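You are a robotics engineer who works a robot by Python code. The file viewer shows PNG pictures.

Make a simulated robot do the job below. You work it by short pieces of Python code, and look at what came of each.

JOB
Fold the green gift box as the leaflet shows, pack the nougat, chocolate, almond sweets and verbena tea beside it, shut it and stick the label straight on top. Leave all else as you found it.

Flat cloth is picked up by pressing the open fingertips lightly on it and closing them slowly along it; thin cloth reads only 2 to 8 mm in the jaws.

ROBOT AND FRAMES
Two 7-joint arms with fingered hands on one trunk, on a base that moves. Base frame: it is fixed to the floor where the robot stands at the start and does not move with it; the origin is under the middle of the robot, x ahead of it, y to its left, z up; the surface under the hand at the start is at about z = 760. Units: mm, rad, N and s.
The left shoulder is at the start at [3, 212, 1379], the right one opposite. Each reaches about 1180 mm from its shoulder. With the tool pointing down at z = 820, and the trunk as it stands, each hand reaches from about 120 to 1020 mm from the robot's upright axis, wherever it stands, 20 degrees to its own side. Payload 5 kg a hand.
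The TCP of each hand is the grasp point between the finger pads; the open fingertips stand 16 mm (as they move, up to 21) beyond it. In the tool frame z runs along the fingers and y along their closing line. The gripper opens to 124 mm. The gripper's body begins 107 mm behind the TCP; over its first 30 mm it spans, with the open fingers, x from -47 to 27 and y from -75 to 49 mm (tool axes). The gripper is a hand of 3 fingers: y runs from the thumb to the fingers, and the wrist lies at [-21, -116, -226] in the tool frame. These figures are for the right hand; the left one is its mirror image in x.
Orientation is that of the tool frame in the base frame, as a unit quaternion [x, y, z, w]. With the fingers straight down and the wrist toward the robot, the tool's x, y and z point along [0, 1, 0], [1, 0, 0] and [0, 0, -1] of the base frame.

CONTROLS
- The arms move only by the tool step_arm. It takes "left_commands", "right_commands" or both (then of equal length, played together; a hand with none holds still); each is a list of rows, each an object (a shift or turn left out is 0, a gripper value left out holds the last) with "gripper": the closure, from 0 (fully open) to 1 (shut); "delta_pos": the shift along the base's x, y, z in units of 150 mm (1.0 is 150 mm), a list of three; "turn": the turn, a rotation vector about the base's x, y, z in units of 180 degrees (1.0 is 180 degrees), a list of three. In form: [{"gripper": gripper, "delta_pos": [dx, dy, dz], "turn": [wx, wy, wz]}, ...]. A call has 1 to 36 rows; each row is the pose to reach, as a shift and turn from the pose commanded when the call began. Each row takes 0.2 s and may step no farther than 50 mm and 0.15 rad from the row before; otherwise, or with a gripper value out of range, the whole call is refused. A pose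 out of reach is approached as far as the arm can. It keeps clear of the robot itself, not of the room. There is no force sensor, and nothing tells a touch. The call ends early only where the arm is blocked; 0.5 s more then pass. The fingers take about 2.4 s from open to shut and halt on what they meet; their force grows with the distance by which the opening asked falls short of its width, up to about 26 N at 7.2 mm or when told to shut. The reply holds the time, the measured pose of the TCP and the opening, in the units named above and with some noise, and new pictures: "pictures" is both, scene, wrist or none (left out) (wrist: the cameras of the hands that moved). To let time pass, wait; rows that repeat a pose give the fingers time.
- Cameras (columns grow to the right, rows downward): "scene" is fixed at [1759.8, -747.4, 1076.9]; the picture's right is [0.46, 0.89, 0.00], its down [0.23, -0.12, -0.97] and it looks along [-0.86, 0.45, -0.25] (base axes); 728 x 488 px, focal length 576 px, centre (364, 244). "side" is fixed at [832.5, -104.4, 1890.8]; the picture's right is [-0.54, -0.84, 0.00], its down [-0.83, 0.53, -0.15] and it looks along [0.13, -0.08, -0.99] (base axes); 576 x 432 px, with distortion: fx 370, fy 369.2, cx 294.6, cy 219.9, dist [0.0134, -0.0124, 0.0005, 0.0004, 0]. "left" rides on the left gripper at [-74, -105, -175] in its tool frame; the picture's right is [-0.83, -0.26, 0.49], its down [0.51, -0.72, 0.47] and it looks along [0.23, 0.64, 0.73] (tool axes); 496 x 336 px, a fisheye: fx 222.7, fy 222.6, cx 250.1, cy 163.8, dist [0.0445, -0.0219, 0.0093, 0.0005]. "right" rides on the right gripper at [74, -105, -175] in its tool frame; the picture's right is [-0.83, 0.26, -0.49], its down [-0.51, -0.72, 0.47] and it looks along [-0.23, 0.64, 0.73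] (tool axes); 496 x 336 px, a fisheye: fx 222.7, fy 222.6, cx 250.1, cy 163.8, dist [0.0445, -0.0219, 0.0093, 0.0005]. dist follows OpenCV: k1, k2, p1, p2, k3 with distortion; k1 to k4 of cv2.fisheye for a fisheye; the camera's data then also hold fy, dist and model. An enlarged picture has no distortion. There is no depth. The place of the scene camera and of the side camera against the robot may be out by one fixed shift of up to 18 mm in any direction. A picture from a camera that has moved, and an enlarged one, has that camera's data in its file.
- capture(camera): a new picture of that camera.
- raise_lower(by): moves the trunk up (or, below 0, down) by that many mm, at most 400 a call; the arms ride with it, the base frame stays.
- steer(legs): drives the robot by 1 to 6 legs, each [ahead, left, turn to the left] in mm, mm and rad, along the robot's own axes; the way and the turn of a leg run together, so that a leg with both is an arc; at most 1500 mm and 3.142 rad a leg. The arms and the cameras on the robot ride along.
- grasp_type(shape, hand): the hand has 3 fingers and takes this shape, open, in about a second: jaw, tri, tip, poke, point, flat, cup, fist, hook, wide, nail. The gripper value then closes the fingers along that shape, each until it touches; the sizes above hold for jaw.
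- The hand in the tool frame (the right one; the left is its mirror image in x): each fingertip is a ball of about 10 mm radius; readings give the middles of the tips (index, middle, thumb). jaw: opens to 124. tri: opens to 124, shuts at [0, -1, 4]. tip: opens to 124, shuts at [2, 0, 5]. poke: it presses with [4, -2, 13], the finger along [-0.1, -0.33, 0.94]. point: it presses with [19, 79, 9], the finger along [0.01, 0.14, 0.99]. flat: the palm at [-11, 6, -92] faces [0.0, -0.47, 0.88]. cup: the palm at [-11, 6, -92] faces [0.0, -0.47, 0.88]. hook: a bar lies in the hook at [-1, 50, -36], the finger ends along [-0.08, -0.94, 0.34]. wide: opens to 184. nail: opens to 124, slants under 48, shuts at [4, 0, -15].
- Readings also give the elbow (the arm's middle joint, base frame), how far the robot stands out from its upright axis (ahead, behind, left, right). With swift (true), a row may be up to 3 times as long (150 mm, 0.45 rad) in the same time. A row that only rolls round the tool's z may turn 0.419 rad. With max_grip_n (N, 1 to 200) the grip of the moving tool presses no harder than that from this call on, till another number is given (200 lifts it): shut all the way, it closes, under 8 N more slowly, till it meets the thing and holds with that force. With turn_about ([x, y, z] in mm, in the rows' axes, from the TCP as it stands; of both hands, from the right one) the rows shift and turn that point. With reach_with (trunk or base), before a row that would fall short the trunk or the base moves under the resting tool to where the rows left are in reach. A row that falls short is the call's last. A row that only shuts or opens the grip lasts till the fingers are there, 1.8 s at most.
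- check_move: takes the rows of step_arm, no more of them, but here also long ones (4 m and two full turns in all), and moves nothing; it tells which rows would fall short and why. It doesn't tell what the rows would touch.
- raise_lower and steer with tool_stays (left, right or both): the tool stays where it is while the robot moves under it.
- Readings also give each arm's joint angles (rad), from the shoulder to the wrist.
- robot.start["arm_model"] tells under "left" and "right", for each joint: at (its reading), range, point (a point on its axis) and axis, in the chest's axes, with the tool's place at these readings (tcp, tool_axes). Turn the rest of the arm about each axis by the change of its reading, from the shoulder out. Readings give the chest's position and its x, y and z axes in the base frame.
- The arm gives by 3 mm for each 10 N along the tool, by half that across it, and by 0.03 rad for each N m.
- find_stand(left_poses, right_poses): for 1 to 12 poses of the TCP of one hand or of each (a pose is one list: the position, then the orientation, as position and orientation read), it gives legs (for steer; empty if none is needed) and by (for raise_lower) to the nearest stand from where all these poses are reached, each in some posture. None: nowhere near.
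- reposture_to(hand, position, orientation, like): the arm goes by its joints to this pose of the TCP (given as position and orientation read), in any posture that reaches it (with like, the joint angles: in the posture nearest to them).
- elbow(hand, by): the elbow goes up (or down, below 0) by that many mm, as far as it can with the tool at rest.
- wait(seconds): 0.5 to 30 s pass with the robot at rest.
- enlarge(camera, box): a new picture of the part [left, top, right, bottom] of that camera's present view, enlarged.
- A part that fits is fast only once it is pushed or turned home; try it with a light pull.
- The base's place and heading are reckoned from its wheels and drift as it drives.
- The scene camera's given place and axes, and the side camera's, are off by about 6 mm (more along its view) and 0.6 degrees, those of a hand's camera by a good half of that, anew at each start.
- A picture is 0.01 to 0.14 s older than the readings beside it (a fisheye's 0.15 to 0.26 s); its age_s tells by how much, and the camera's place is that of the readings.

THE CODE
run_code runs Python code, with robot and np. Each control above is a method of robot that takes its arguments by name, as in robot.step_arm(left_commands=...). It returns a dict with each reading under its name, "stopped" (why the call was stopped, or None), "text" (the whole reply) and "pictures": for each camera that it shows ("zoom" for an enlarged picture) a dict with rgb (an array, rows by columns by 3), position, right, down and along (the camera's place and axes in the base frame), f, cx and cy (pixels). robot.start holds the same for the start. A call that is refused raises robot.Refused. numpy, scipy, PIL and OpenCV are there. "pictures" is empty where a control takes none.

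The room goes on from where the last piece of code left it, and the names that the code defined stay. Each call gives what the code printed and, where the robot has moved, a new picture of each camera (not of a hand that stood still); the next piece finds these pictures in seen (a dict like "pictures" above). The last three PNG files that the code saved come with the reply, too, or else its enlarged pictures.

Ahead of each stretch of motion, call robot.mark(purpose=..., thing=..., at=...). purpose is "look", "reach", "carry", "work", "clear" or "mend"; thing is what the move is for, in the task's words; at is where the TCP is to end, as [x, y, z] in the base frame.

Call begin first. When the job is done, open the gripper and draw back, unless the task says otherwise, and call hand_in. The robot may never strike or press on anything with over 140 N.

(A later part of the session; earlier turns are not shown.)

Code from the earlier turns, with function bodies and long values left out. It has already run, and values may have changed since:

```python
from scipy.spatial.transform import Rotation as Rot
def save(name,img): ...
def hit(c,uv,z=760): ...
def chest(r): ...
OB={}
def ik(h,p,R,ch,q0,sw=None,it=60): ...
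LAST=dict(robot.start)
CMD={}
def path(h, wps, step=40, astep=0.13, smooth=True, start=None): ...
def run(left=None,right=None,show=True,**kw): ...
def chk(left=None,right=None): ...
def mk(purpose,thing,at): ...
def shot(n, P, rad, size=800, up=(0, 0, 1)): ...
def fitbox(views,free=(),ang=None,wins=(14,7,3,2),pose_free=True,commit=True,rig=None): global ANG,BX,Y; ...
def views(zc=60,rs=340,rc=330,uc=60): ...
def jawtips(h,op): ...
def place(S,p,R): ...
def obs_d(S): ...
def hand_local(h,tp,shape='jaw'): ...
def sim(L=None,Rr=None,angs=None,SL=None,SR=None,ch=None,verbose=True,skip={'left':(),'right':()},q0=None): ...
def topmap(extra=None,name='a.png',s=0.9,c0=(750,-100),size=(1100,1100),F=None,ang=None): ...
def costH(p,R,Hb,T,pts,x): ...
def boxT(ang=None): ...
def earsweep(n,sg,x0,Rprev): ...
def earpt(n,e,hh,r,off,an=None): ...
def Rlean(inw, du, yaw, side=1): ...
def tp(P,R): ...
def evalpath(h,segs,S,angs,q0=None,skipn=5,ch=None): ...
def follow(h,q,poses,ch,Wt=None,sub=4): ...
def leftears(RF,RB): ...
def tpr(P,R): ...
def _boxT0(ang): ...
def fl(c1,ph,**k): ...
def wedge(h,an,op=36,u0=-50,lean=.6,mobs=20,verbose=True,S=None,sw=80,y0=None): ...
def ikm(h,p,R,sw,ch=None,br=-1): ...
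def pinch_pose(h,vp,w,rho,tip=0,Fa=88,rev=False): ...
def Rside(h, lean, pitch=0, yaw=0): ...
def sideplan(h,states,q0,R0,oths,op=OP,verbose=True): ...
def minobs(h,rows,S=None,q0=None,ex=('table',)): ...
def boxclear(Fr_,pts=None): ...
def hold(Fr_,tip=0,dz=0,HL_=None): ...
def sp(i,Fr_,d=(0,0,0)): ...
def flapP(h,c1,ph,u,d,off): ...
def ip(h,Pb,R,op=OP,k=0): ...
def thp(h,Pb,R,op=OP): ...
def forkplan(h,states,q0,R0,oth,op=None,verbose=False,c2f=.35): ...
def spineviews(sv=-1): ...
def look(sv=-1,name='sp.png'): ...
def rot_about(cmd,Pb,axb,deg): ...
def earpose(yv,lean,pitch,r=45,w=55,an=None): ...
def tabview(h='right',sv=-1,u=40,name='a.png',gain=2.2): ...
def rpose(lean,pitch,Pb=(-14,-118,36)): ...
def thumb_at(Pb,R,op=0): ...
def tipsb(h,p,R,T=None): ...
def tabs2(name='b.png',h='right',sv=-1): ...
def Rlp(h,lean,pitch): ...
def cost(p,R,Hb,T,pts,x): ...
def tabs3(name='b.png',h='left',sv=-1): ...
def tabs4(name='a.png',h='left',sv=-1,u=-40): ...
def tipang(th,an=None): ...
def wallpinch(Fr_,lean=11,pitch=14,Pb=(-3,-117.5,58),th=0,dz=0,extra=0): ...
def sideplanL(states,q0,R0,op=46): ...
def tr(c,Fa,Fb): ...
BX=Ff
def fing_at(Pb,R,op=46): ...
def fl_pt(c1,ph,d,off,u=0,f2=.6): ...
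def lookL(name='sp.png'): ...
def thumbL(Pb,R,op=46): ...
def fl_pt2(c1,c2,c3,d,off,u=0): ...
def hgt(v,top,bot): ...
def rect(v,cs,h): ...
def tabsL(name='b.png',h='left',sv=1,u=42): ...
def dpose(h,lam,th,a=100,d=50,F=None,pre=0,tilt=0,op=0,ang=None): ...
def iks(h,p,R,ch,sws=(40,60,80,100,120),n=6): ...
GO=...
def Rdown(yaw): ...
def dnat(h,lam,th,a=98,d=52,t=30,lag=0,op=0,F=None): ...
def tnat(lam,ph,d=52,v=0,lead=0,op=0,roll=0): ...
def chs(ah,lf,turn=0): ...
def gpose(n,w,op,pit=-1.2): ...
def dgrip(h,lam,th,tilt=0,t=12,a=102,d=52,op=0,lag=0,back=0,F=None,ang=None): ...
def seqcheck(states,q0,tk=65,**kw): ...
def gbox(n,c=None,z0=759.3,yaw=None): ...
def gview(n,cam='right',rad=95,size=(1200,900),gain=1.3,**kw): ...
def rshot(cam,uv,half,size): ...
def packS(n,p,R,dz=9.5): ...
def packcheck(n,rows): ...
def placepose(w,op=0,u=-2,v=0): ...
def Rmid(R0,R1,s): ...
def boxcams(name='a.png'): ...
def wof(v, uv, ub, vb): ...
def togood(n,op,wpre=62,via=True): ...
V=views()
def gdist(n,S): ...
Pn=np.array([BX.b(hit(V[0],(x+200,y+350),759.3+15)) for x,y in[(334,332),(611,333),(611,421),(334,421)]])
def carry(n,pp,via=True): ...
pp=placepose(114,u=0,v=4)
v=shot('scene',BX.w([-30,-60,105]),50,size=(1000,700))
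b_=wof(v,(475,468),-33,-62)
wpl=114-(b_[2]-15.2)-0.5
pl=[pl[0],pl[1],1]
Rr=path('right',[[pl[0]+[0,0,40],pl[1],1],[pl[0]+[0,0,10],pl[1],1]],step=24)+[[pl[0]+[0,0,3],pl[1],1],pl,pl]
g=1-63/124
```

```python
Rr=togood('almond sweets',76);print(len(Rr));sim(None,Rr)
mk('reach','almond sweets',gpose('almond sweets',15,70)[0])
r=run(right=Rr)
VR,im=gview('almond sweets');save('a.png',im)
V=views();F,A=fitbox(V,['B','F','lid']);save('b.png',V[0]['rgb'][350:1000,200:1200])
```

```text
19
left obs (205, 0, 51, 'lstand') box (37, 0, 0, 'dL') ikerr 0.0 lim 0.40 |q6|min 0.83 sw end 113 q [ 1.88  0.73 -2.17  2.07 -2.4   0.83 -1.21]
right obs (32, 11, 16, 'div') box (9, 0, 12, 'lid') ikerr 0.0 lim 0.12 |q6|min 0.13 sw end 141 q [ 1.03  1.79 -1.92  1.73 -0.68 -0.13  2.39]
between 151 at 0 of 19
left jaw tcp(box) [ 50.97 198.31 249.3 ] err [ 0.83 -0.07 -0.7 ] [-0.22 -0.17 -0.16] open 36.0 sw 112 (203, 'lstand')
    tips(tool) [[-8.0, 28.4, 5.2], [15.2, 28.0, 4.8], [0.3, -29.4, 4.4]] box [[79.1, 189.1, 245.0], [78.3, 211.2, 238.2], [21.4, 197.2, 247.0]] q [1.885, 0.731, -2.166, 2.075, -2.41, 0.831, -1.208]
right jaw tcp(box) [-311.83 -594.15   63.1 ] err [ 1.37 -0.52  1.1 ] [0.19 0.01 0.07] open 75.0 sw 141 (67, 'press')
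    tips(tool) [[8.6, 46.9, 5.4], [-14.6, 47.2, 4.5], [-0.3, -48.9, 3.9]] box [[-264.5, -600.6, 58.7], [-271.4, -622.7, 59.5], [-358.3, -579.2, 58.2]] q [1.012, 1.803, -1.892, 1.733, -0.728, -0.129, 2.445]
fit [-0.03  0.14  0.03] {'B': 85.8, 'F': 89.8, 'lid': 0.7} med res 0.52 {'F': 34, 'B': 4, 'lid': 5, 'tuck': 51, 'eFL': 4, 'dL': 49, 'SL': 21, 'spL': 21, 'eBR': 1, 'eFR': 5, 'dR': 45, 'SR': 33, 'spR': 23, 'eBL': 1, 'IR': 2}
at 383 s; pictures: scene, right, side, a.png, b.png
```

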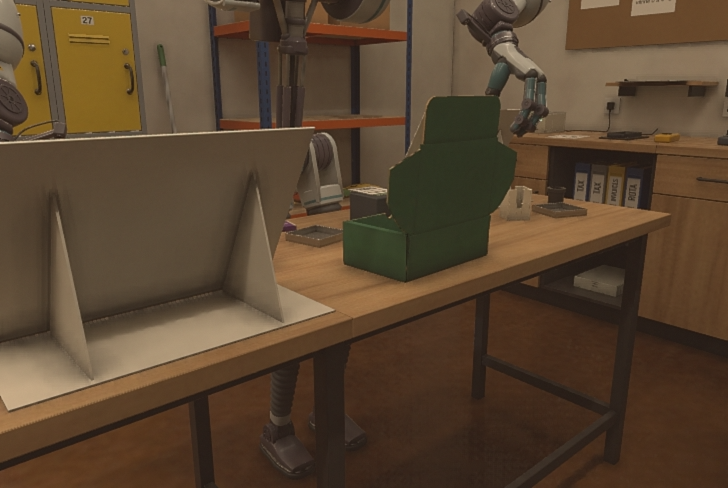

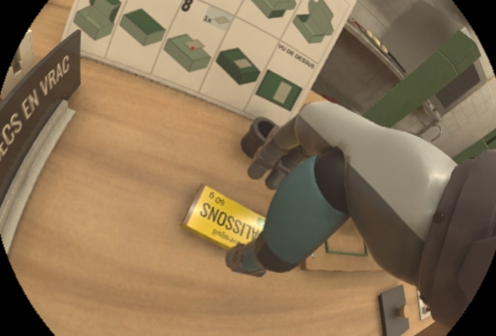

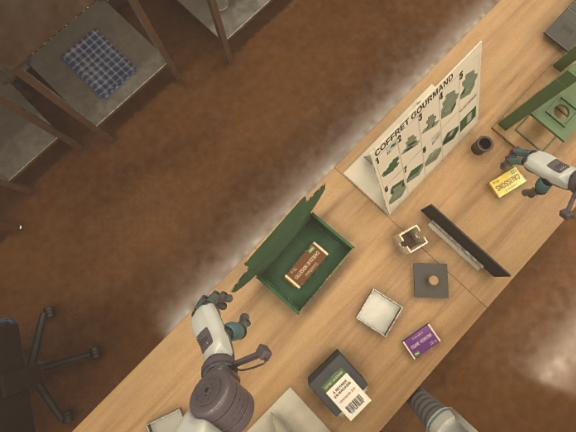

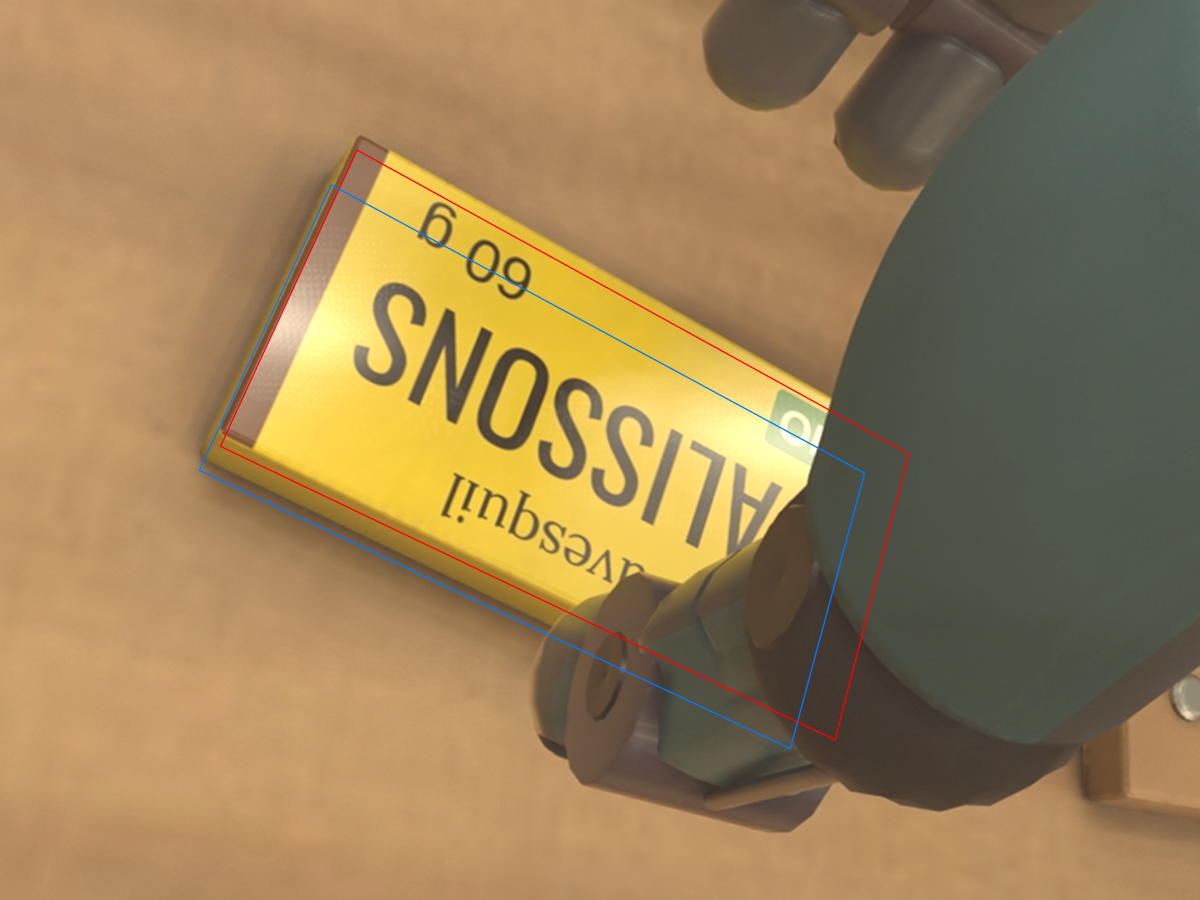

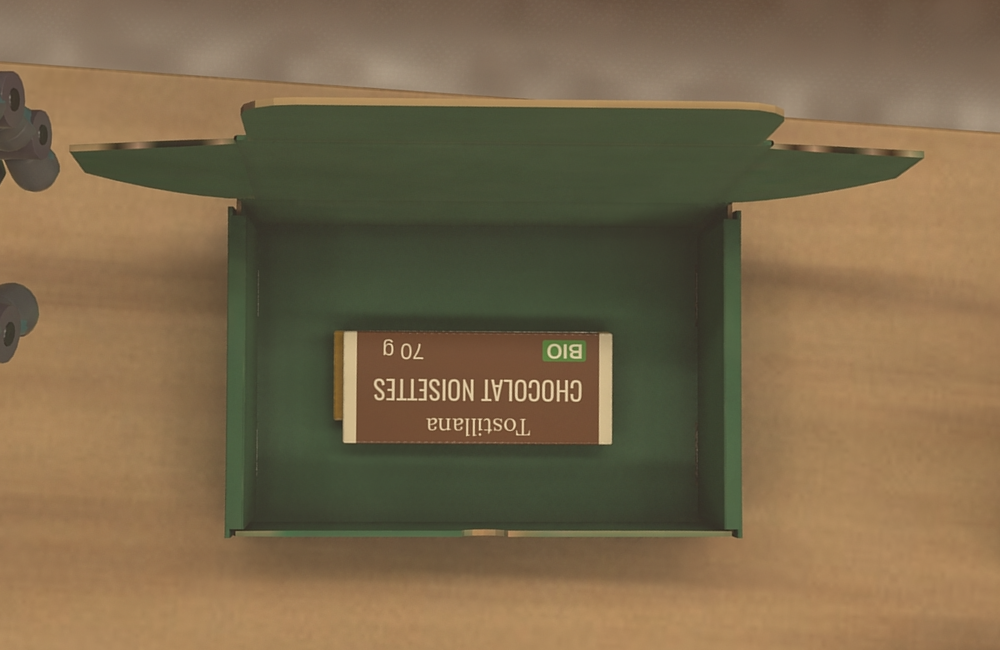

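```python
n='almond sweets';G=GO[n];G['c']=G['c']+(Rdown(G['yaw'])@[0.5,2,0])[:2]
t=gpose(n,14.5,66)
Rr=path('right',[[t[0]+[0,0,14],t[1],t[2]],t],step=18)
r=run(right=Rr+[t,[t[0],t[1],1.0]],max_grip_n=9)
if 45<LAST['right_opening']<60:
    p0,R0,_=CMD['right'];mk('carry',n,placepose(40)[0])
    r=run(right=[[p0+[0,0,z],R0,1] for z in(3,8,17,30)])
VR,im=gview(n,z0=759.3+29);save('a.png',im)
pp=placepose(114,u=-3,v=2)
Rr=carry(n,pp);print(len(Rr));sim(None,Rr,SR=hand_local('right',LAST['right_fingertips']));packcheck(n,Rr)
```

```text
left jaw tcp(box) [ 50.96 197.97 249.1 ] err [ 0.68 -0.24 -0.9 ] [-0.2  -0.01 -0.18] open 36.0 sw 112 (203, 'lstand')
    tips(tool) [[-8.0, 28.4, 5.2], [15.2, 28.0, 4.8], [0.3, -29.4, 4.4]] box [[79.1, 188.7, 244.7], [78.3, 210.9, 237.9], [21.3, 196.9, 246.8]] q [1.885, 0.731, -2.166, 2.075, -2.41, 0.831, -1.208]
right jaw tcp(box) [-309.25 -592.81   17.2 ] err [2.22 0.93 2.7 ] [ 0.24  0.16 -0.09] open 51.0 sw 142 (67, 'tube')
    tips(tool) [[9.7, 33.8, 5.3], [-15.3, 33.4, 5.1], [0.4, -38.3, 3.7]] box [[-274.0, -594.2, 12.5], [-282.3, -617.8, 12.6], [-345.4, -580.4, 12.9]] q [1.215, 1.726, -2.133, 1.653, -0.895, -0.161, 2.608]
left jaw tcp(box) [ 49.98 197.85 248.5 ] err [-0.3  -0.36 -1.5 ] [-0.2  -0.01 -0.18] open 36.0 sw 112 (203, 'lstand')
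    tips(tool) [[-8.0, 28.4, 5.2], [15.2, 28.0, 4.8], [0.3, -29.4, 4.4]] box [[78.1, 188.6, 244.1], [77.3, 210.7, 237.3], [20.4, 196.8, 246.2]] q [1.885, 0.731, -2.166, 2.075, -2.41, 0.831, -1.208]
right jaw tcp(box) [-309.88 -595.54   48.6 ] err [ 1.59 -1.8   4.1 ] [ 0.13  0.11 -0.1 ] open 49.5 sw 141 (66, 'press')
    tips(tool) [[7.9, 32.3, 5.0], [-15.2, 33.8, 4.8], [0.4, -38.3, 3.7]] box [[-276.6, -598.2, 44.2], [-282.5, -620.6, 44.4], [-346.0, -583.1, 44.2]] q [1.093, 1.777, -1.977, 1.702, -0.761, -0.133, 2.47]
19
left obs (205, 0, 51, 'lstand') box (37, 0, 0, 'dL') ikerr 0.0 lim 0.40 |q6|min 0.83 sw end 113 q [ 1.89  0.73 -2.17  2.08 -2.4   0.83 -1.21]
right obs (37, 6, 16, 'div') box (14, 18, 12, 'lid') ikerr 0.0 lim 0.11 |q6|min 0.13 sw end 63 q [ 0.62  0.79 -0.94  2.08  0.31 -1.29  1.01]
between 151 at 18 of 19
pack (32, 5, 'div') (32, 16, 'spR')
at 386 s; pictures: scene, right, side, a.png
```

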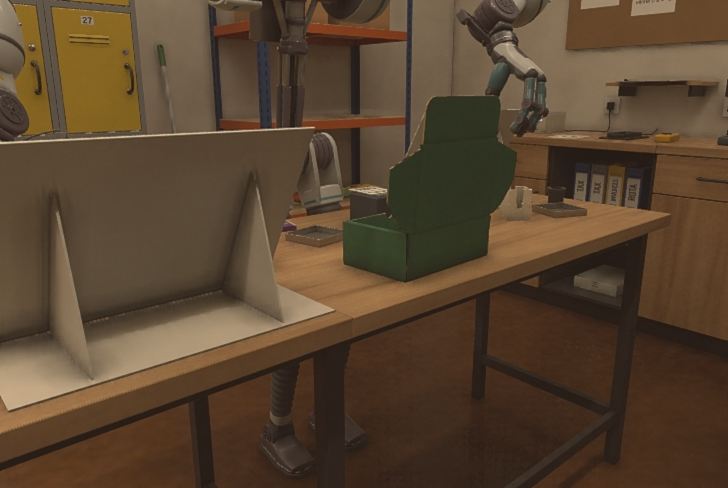

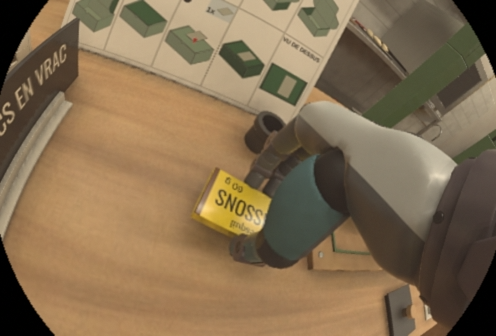

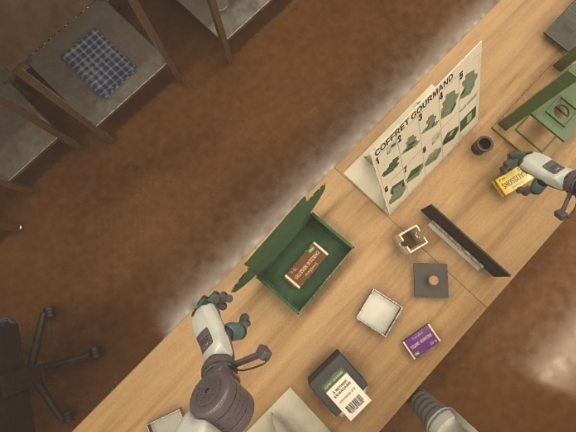

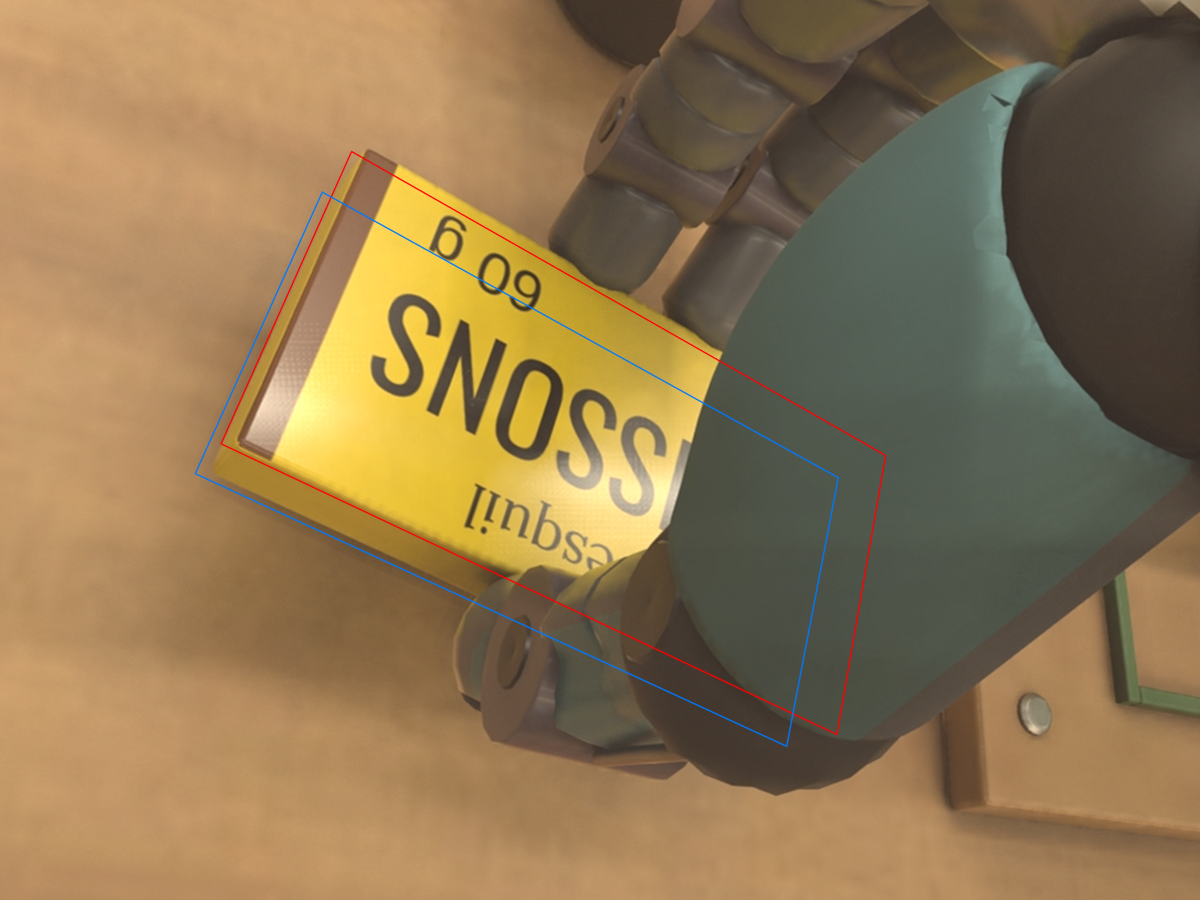

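```python
pl=placepose(38.5,u=-3,v=2);pl=[pl[0],pl[1],1]
dn=path('right',[[pl[0]+[0,0,40],pl[1],1],[pl[0]+[0,0,10],pl[1],1]],step=24,start=Rr[-1])+[[pl[0]+[0,0,3],pl[1],1],pl,pl]
r=run(right=Rr+dn)
boxcams()
```

```text
left jaw tcp(box) [ 49.76 197.82 248.1 ] err [-0.52 -0.39 -1.9 ] [-0.2  -0.01 -0.18] open 36.0 sw 113 (202, 'lstand')
    tips(tool) [[-8.0, 28.4, 5.2], [15.2, 28.0, 4.8], [0.3, -29.4, 4.4]] box [[77.9, 188.5, 243.7], [77.1, 210.7, 236.9], [20.1, 196.8, 245.8]] q [1.873, 0.728, -2.169, 2.068, -2.41, 0.824, -1.208]
right jaw tcp(box) [-1.68  3.25 42.4 ] err [ 1.32 -0.75  3.9 ] [ 0.06 -0.04 -0.04] open 49.5 sw 64 (123, 'rcup')
    tips(tool) [[7.9, 32.3, 5.0], [-15.0, 32.7, 3.6], [-0.3, -37.0, 3.9]] box [[30.7, 11.1, 38.1], [31.1, -11.8, 39.5], [-38.6, 3.0, 37.7]] q [0.579, 0.764, -1.011, 1.955, 0.222, -1.164, 1.045]
at 392 s; pictures: scene, right, side, a.png
```

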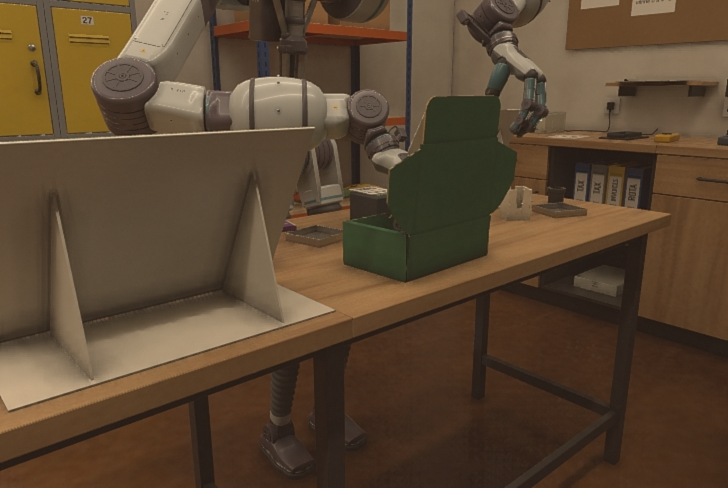

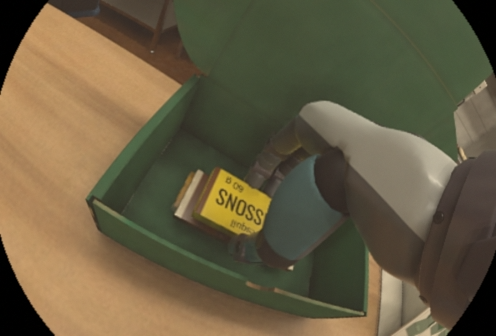

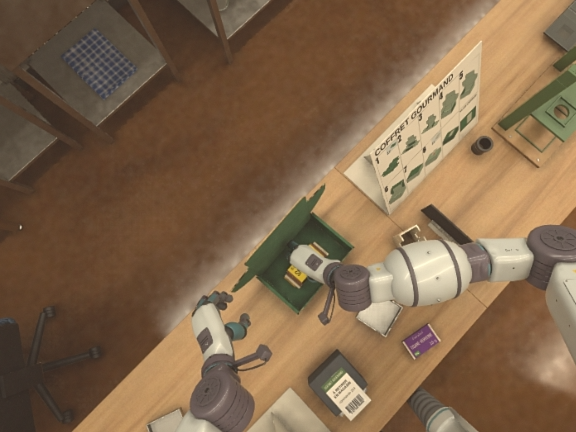

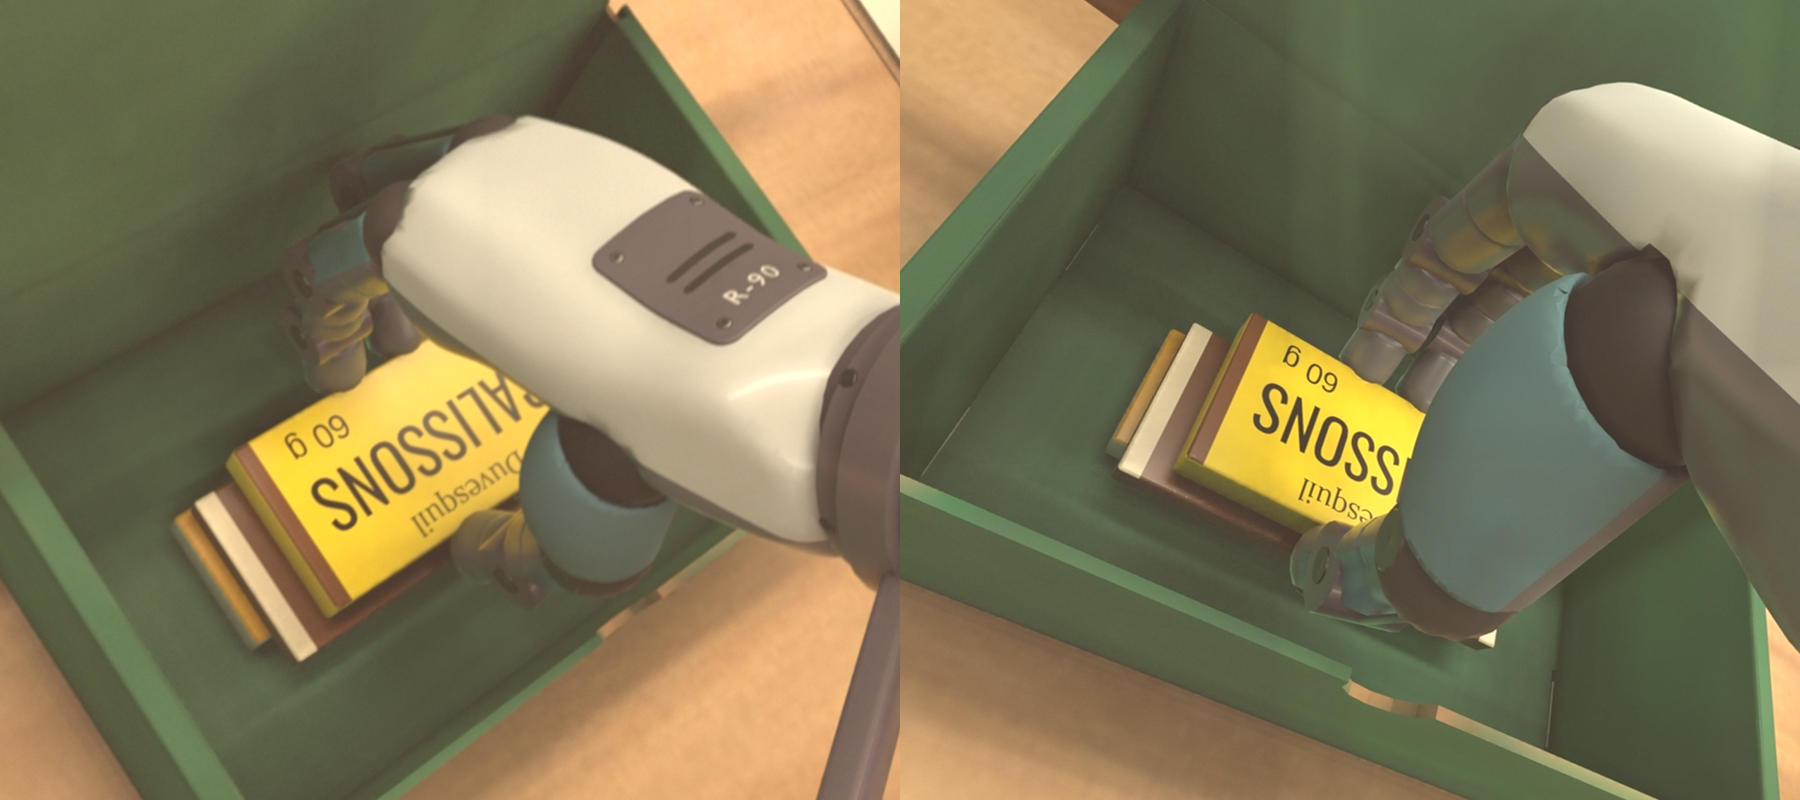

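```python
n='verbena tea';p0,R0,_=CMD['right'];g=1-62/124
sv_=list(CMD['right']);CMD['right']=[p0,R0,g];Rr=togood(n,78,via=False);CMD['right']=sv_
t=gpose(n,13.5,68)
print(len(Rr));sim(None,Rr+path('right',[t],start=Rr[-1]));chk(None,Rr+[t])
```

```text
13
left obs (205, 0, 51, 'lstand') box (37, 0, 0, 'dL') ikerr 0.0 lim 0.40 |q6|min 0.83 sw end 113 q [ 1.88  0.73 -2.17  2.07 -2.4   0.83 -1.21]
right obs (19, 14, 16, 'table') box (9, 0, 12, 'lid') ikerr 56.6 lim 0.02 |q6|min 1.23 sw end 76 q [-0.08  1.09 -1.2   2.43 -0.54 -1.41  1.73]
between 150 at 0 of 15
check: right hand would fall short: row 8, 9, 10, 11, 12, 13, 14 (row 8: joint 4 at its end (1 is at the shoulder); short by 18.0 mm and 0.017 rad; another posture of the arm reaches the last pose; with reach_with the robot looks for a place from which the rows are in reach)
right fingertips at the last pose, as now bent (base frame): [[536.0, -299.0, 770.0], [536.0, -322.0, 771.0], [466.0, -309.0, 770.0]]
at 392 s; pictures: scene, side
```

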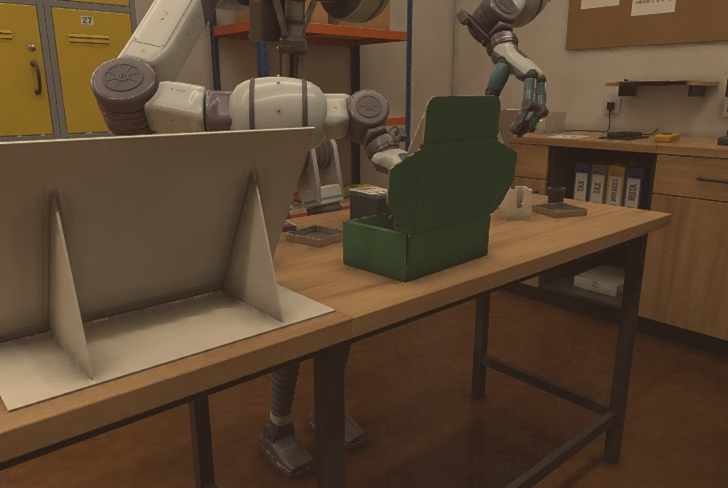

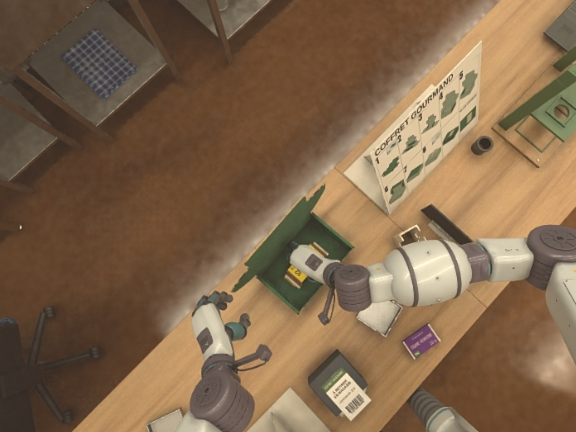

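```python
ch=chest(LAST);R=gpose(n,0,0)[1]
for pit in(0,15):
  Rp=Rot.from_rotvec(-np.radians(pit)*R[:,0]).as_matrix()@R
  for xy in[(760,-190),(700,-215),(640,-245),(570,-280),(502,-308)]:
    s=''
    for w in(13,40,70,100,130):
        q,e=ik('right',np.r_[xy,759.3+w],Rp,ch,[0,1.1,-1.2,2.3,-.5,-1.4,1.7],72);s+=' w%d q4 %.2f e%.0f'%(w,q[3],e)
    print(pit,xy,s,Rp[:,2])
```

```text
0 (760, -190)  w13 q4 2.13 e0 w40 q4 2.18 e0 w70 q4 2.24 e0 w100 q4 2.29 e0 w130 q4 2.33 e0 [ 0.02  0.   -1.  ]
0 (700, -215)  w13 q4 2.23 e0 w40 q4 2.29 e0 w70 q4 2.34 e0 w100 q4 2.40 e0 w130 q4 2.45 e0 [ 0.02  0.   -1.  ]
0 (640, -245)  w13 q4 2.32 e0 w40 q4 2.38 e0 w70 q4 2.44 e0 w100 q4 2.49 e4 w130 q4 2.49 e42 [ 0.02  0.   -1.  ]
0 (570, -280)  w13 q4 2.39 e0 w40 q4 2.46 e0 w70 q4 2.49 e20 w100 q4 2.49 e64 w130 q4 2.49 e110 [ 0.02  0.   -1.  ]
0 (502, -308)  w13 q4 2.43 e0 w40 q4 2.49 e3 w70 q4 2.49 e51 w100 q4 2.49 e101 w130 q4 2.49 e155 [ 0.02  0.   -1.  ]
15 (760, -190)  w13 q4 2.13 e0 w40 q4 2.18 e0 w70 q4 2.24 e0 w100 q4 2.30 e0 w130 q4 2.36 e0 [ 0.28  0.   -0.96]
15 (700, -215)  w13 q4 2.21 e0 w40 q4 2.27 e0 w70 q4 2.34 e0 w100 q4 2.40 e0 w130 q4 2.46 e0 [ 0.28  0.   -0.96]
15 (640, -245)  w13 q4 2.28 e0 w40 q4 2.34 e0 w70 q4 2.41 e0 w100 q4 2.48 e0 w130 q4 2.49 e30 [ 0.28  0.   -0.96]
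15 (570, -280)  w13 q4 2.33 e0 w40 q4 2.40 e0 w70 q4 2.47 e0 w100 q4 2.49 e27 w130 q4 2.49 e71 [ 0.28  0.   -0.96]
15 (502, -308)  w13 q4 2.35 e12 w40 q4 2.44 e125 w70 q4 2.49 e144 w100 q4 2.49 e44 w130 q4 2.49 e66 [ 0.28  0.   -0.96]
at 392 s; pictures: none, as the robot has not moved
```

```python
def Rpit(R,pit): return Rot.from_rotvec(-np.radians(pit)*R[:,0]).as_matrix()@R
g0=1-62/124;g1=1-78/124;pre=gpose(n,31,78);Rt=pre[1]
def viaT(ga,gb):
    return [[BX.w([-30,-6,122]),Rpit(R0,2),ga],[np.array([745,-192,759.3+122]),Rpit(Rmid(R0,Rt,.3),6),ga],[np.array([640,-245,759.3+82]),Rpit(Rmid(R0,Rt,.7),12),gb],[np.array([570,-280,759.3+58]),Rpit(Rt,12),gb],[np.array([518,-302,759.3+38]),Rpit(Rt,5),gb]]
st=[p0,R0,g0]
Rr=[st]+path('right',[[BX.w([-4,4,92]),R0,g0]]+viaT(g0,g1)+[pre],start=st,step=36)
print(len(Rr));sim(None,Rr+path('right',[t],start=Rr[-1]));chk(None,Rr+[t])
print(min(gdist(n,place(hand_local('right',jawtips('right',78)),a[0],a[1])).min() for a in Rr),min(obs_d(place(hand_local('right',jawtips('right',78)),a[0],a[1]))[list(OB).index('tray')].min() for a in Rr))
```

```text
15
left obs (205, 0, 51, 'lstand') box (37, 0, 0, 'dL') ikerr 0.0 lim 0.40 |q6|min 0.83 sw end 113 q [ 1.88  0.73 -2.17  2.07 -2.4   0.83 -1.21]
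right obs (19, 13, 0, 'tray') box (6, 0, 12, 'B') ikerr 0.0 lim 0.04 |q6|min 1.16 sw end 75 q [-0.1   1.09 -1.19  2.43 -0.54 -1.4   1.73]
between 150 at 1 of 16
check: every row is in reach
right fingertips at the last pose, as now bent (base frame): [[536.0, -299.0, 770.0], [536.0, -322.0, 771.0], [466.0, -309.0, 770.0]]
10.117407143154082 18.741408686168
at 392 s; pictures: scene, side
```

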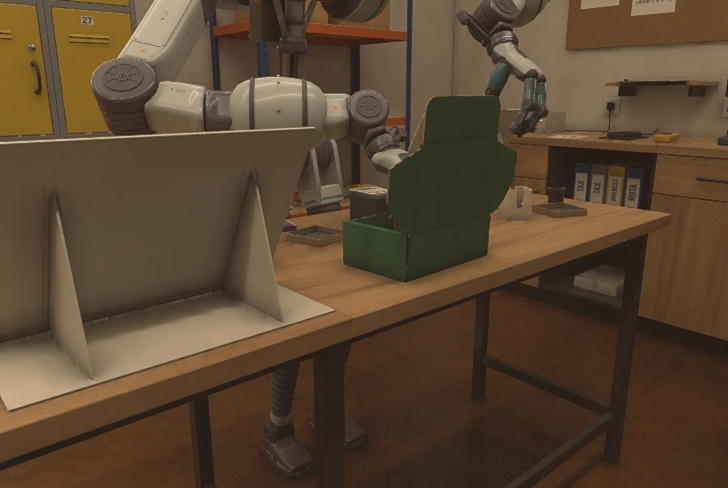

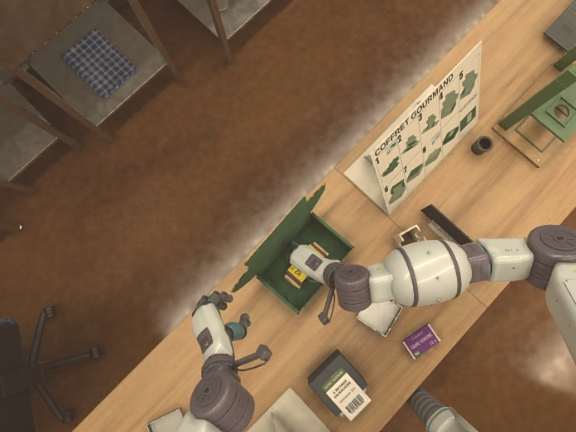

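```python
mk('clear','almond sweets',p0);r=run(right=[st],show=False)
mk('reach',n,t[0]);r=run(right=Rr[1:])
VR,im=gview(n);save('a.png',im)
V=views();F,A=fitbox(V,['B','F','lid']);save('b.png',V[0]['rgb'][350:1000,200:1200])
```

```text
left jaw tcp(box) [ 50.11 197.6  248.6 ] err [-0.16 -0.61 -1.4 ] [-0.2  -0.01 -0.18] open 36.0 sw 113 (203, 'lstand')
    tips(tool) [[-8.0, 28.4, 5.2], [15.2, 28.0, 4.8], [0.3, -29.4, 4.4]] box [[78.3, 188.3, 244.2], [77.4, 210.5, 237.4], [20.5, 196.6, 246.3]] q [1.866, 0.724, -2.171, 2.063, -2.41, 0.82, -1.206]
right jaw tcp(box) [-398.62  -47.73   32.  ] err [ 2.72 -2.51  1.  ] [ 0.12 -0.14 -0.09] open 77.6 sw 79 (107, 'tray')
    tips(tool) [[7.3, 47.9, 5.7], [-16.6, 49.0, 4.9], [0.2, -49.3, 4.0]] box [[-350.5, -54.1, 27.4], [-356.1, -77.4, 28.2], [-445.8, -33.8, 26.9]] q [-0.082, 1.11, -1.199, 2.473, -0.529, -1.422, 1.73]
fit [-0.04 -0.09 -0.01] {'B': 85.8, 'F': 89.9, 'lid': 0.7} med res 0.49 {'F': 32, 'B': 4, 'lid': 5, 'tuck': 51, 'eFL': 4, 'dL': 49, 'SL': 19, 'spL': 21, 'eBR': 1, 'eFR': 6, 'dR': 44, 'SR': 33, 'spR': 23, 'eBL': 1, 'IR': 2}
at 396 s; pictures: scene, right, side, a.png, b.png
```

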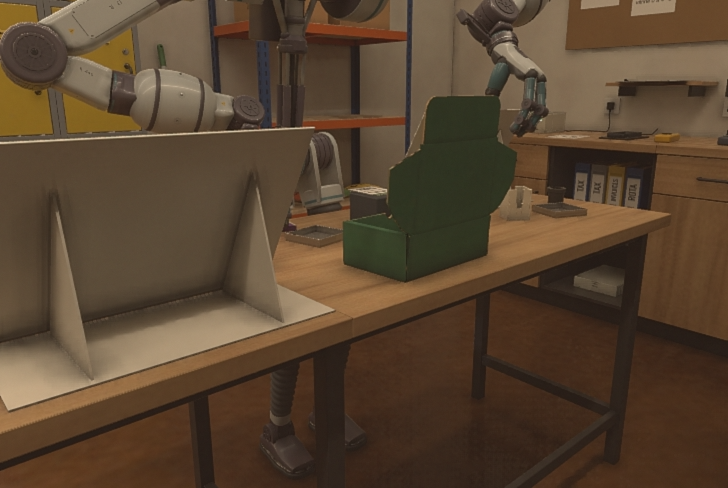

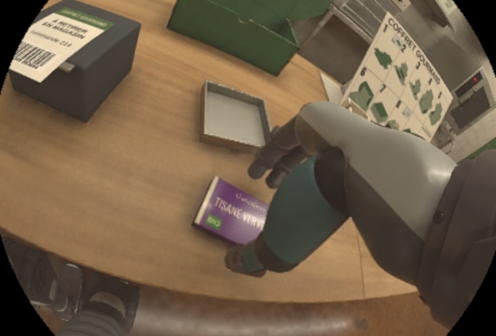

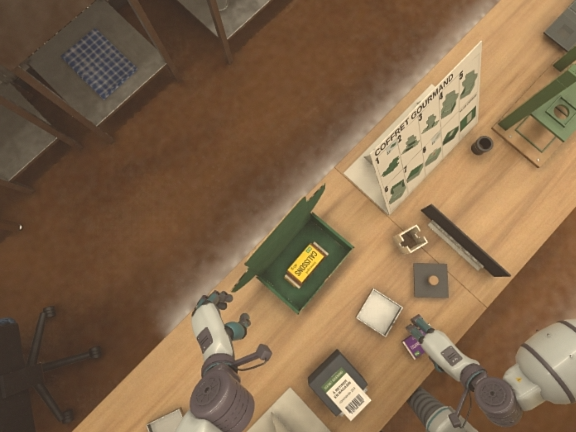

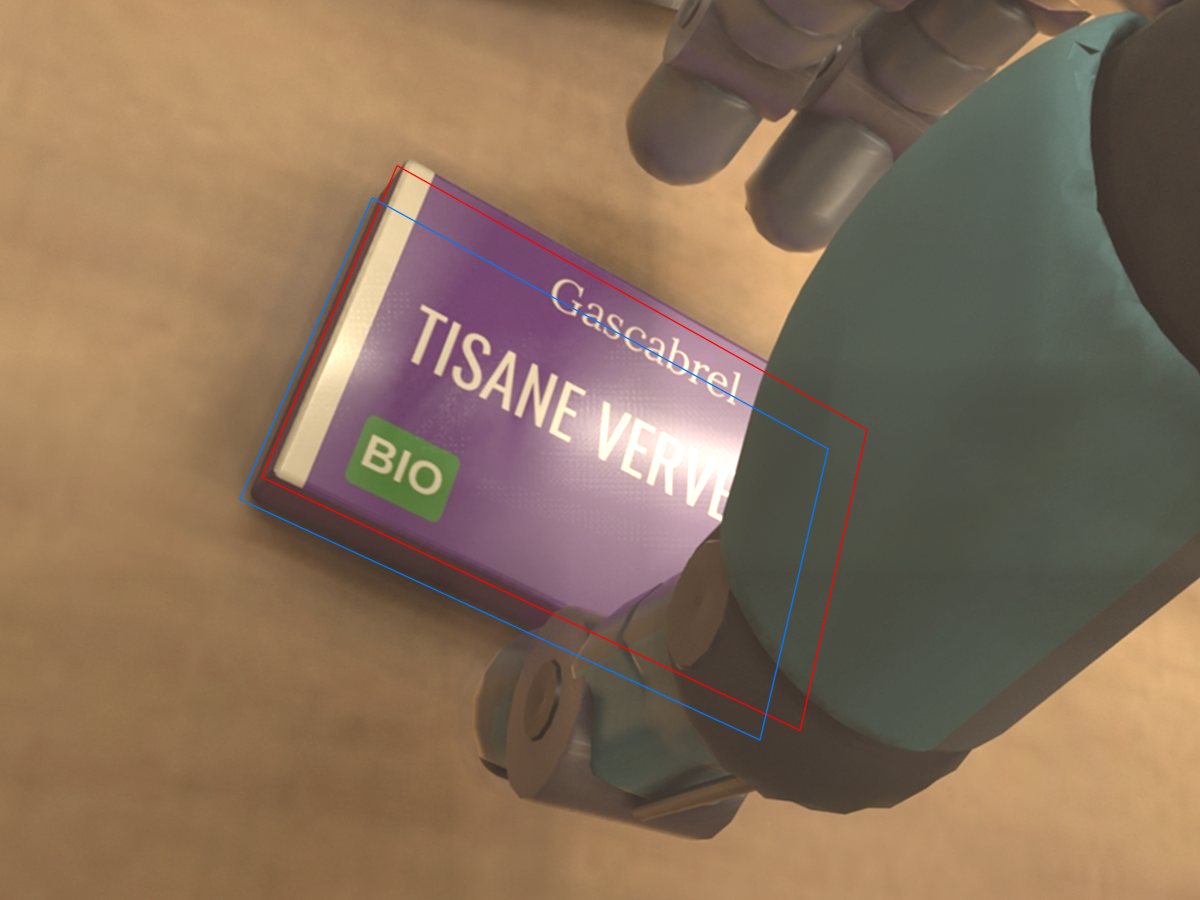

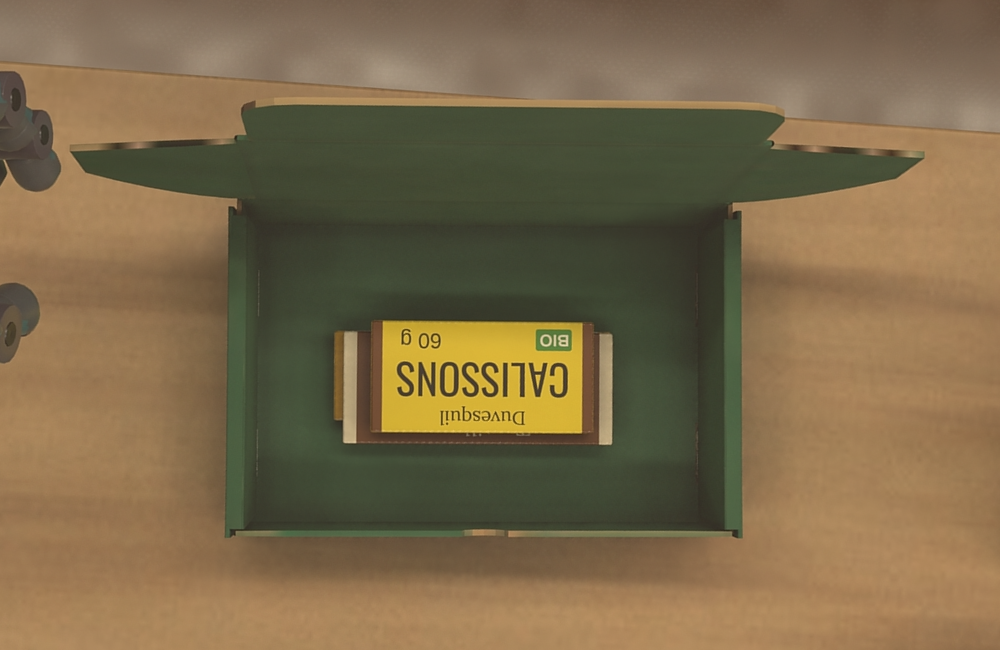

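```python
VLr=shot('right',np.array([490,-60,825.]),75,size=(1200,900));save('b.png',np.clip(VLr['rgb']*1.3,0,255).astype(np.uint8))
t=gpose(n,14,68);t[0]=t[0]+[0,-0.5,0]
r=run(right=path('right',[t],step=8)+[t,[t[0],t[1],1.0]],max_grip_n=7)
if 48<LAST['right_opening']<63:
    p0,R0_,_=CMD['right'];mk('carry',n,placepose(52)[0])
    r=run(right=[[p0+[z*.3,0,z],R0_,1] for z in(3,8,17)])
VR,im=gview(n,z0=759.3+16,c=GO[n]['c']+[5,0]);save('a.png',im)
```

```text
left jaw tcp(box) [ 49.85 197.89 248.6 ] err [-0.42 -0.42 -1.4 ] [-0.2  -0.01 -0.18] open 36.0 sw 113 (201, 'lstand')
    tips(tool) [[-8.0, 28.4, 5.2], [15.2, 28.0, 4.8], [0.3, -29.4, 4.4]] box [[78.0, 188.6, 244.2], [77.2, 210.8, 237.4], [20.2, 196.8, 246.3]] q [1.864, 0.724, -2.173, 2.063, -2.41, 0.82, -1.206]
right jaw tcp(box) [-400.8   -45.79   17.6 ] err [ 0.63 -0.09  3.6 ] [ 0.4   0.54 -0.01] open 52.2 sw 79 (94, 'tray')
    tips(tool) [[8.7, 30.9, 4.8], [-16.0, 31.5, 4.1], [0.6, -43.7, 3.2]] box [[-368.6, -46.0, 13.1], [-374.9, -69.9, 13.7], [-442.6, -33.1, 14.0]] q [-0.086, 1.098, -1.199, 2.442, -0.524, -1.401, 1.735]
left jaw tcp(box) [ 50.13 197.8  248.8 ] err [-0.14 -0.51 -1.2 ] [-0.22 -0.17 -0.16] open 36.0 sw 113 (203, 'lstand')
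    tips(tool) [[-8.0, 28.4, 5.2], [15.2, 28.0, 4.8], [0.3, -29.4, 4.4]] box [[78.3, 188.6, 244.5], [77.5, 210.7, 237.7], [20.5, 196.7, 246.5]] q [1.866, 0.724, -2.171, 2.063, -2.41, 0.82, -1.206]
right jaw tcp(box) [-397.    -48.42   32.1 ] err [-0.45 -1.22  1.1 ] [0.16 0.02 0.07] open 50.2 sw 80 (106, 'tray')
    tips(tool) [[8.7, 30.9, 4.8], [-16.2, 33.0, 4.4], [-0.4, -43.1, 3.1]] box [[-364.8, -48.6, 27.9], [-369.7, -73.1, 28.3], [-438.5, -36.9, 28.1]] q [-0.087, 1.114, -1.189, 2.475, -0.518, -1.421, 1.723]
at 400 s; pictures: scene, right, side, b.png, a.png
```

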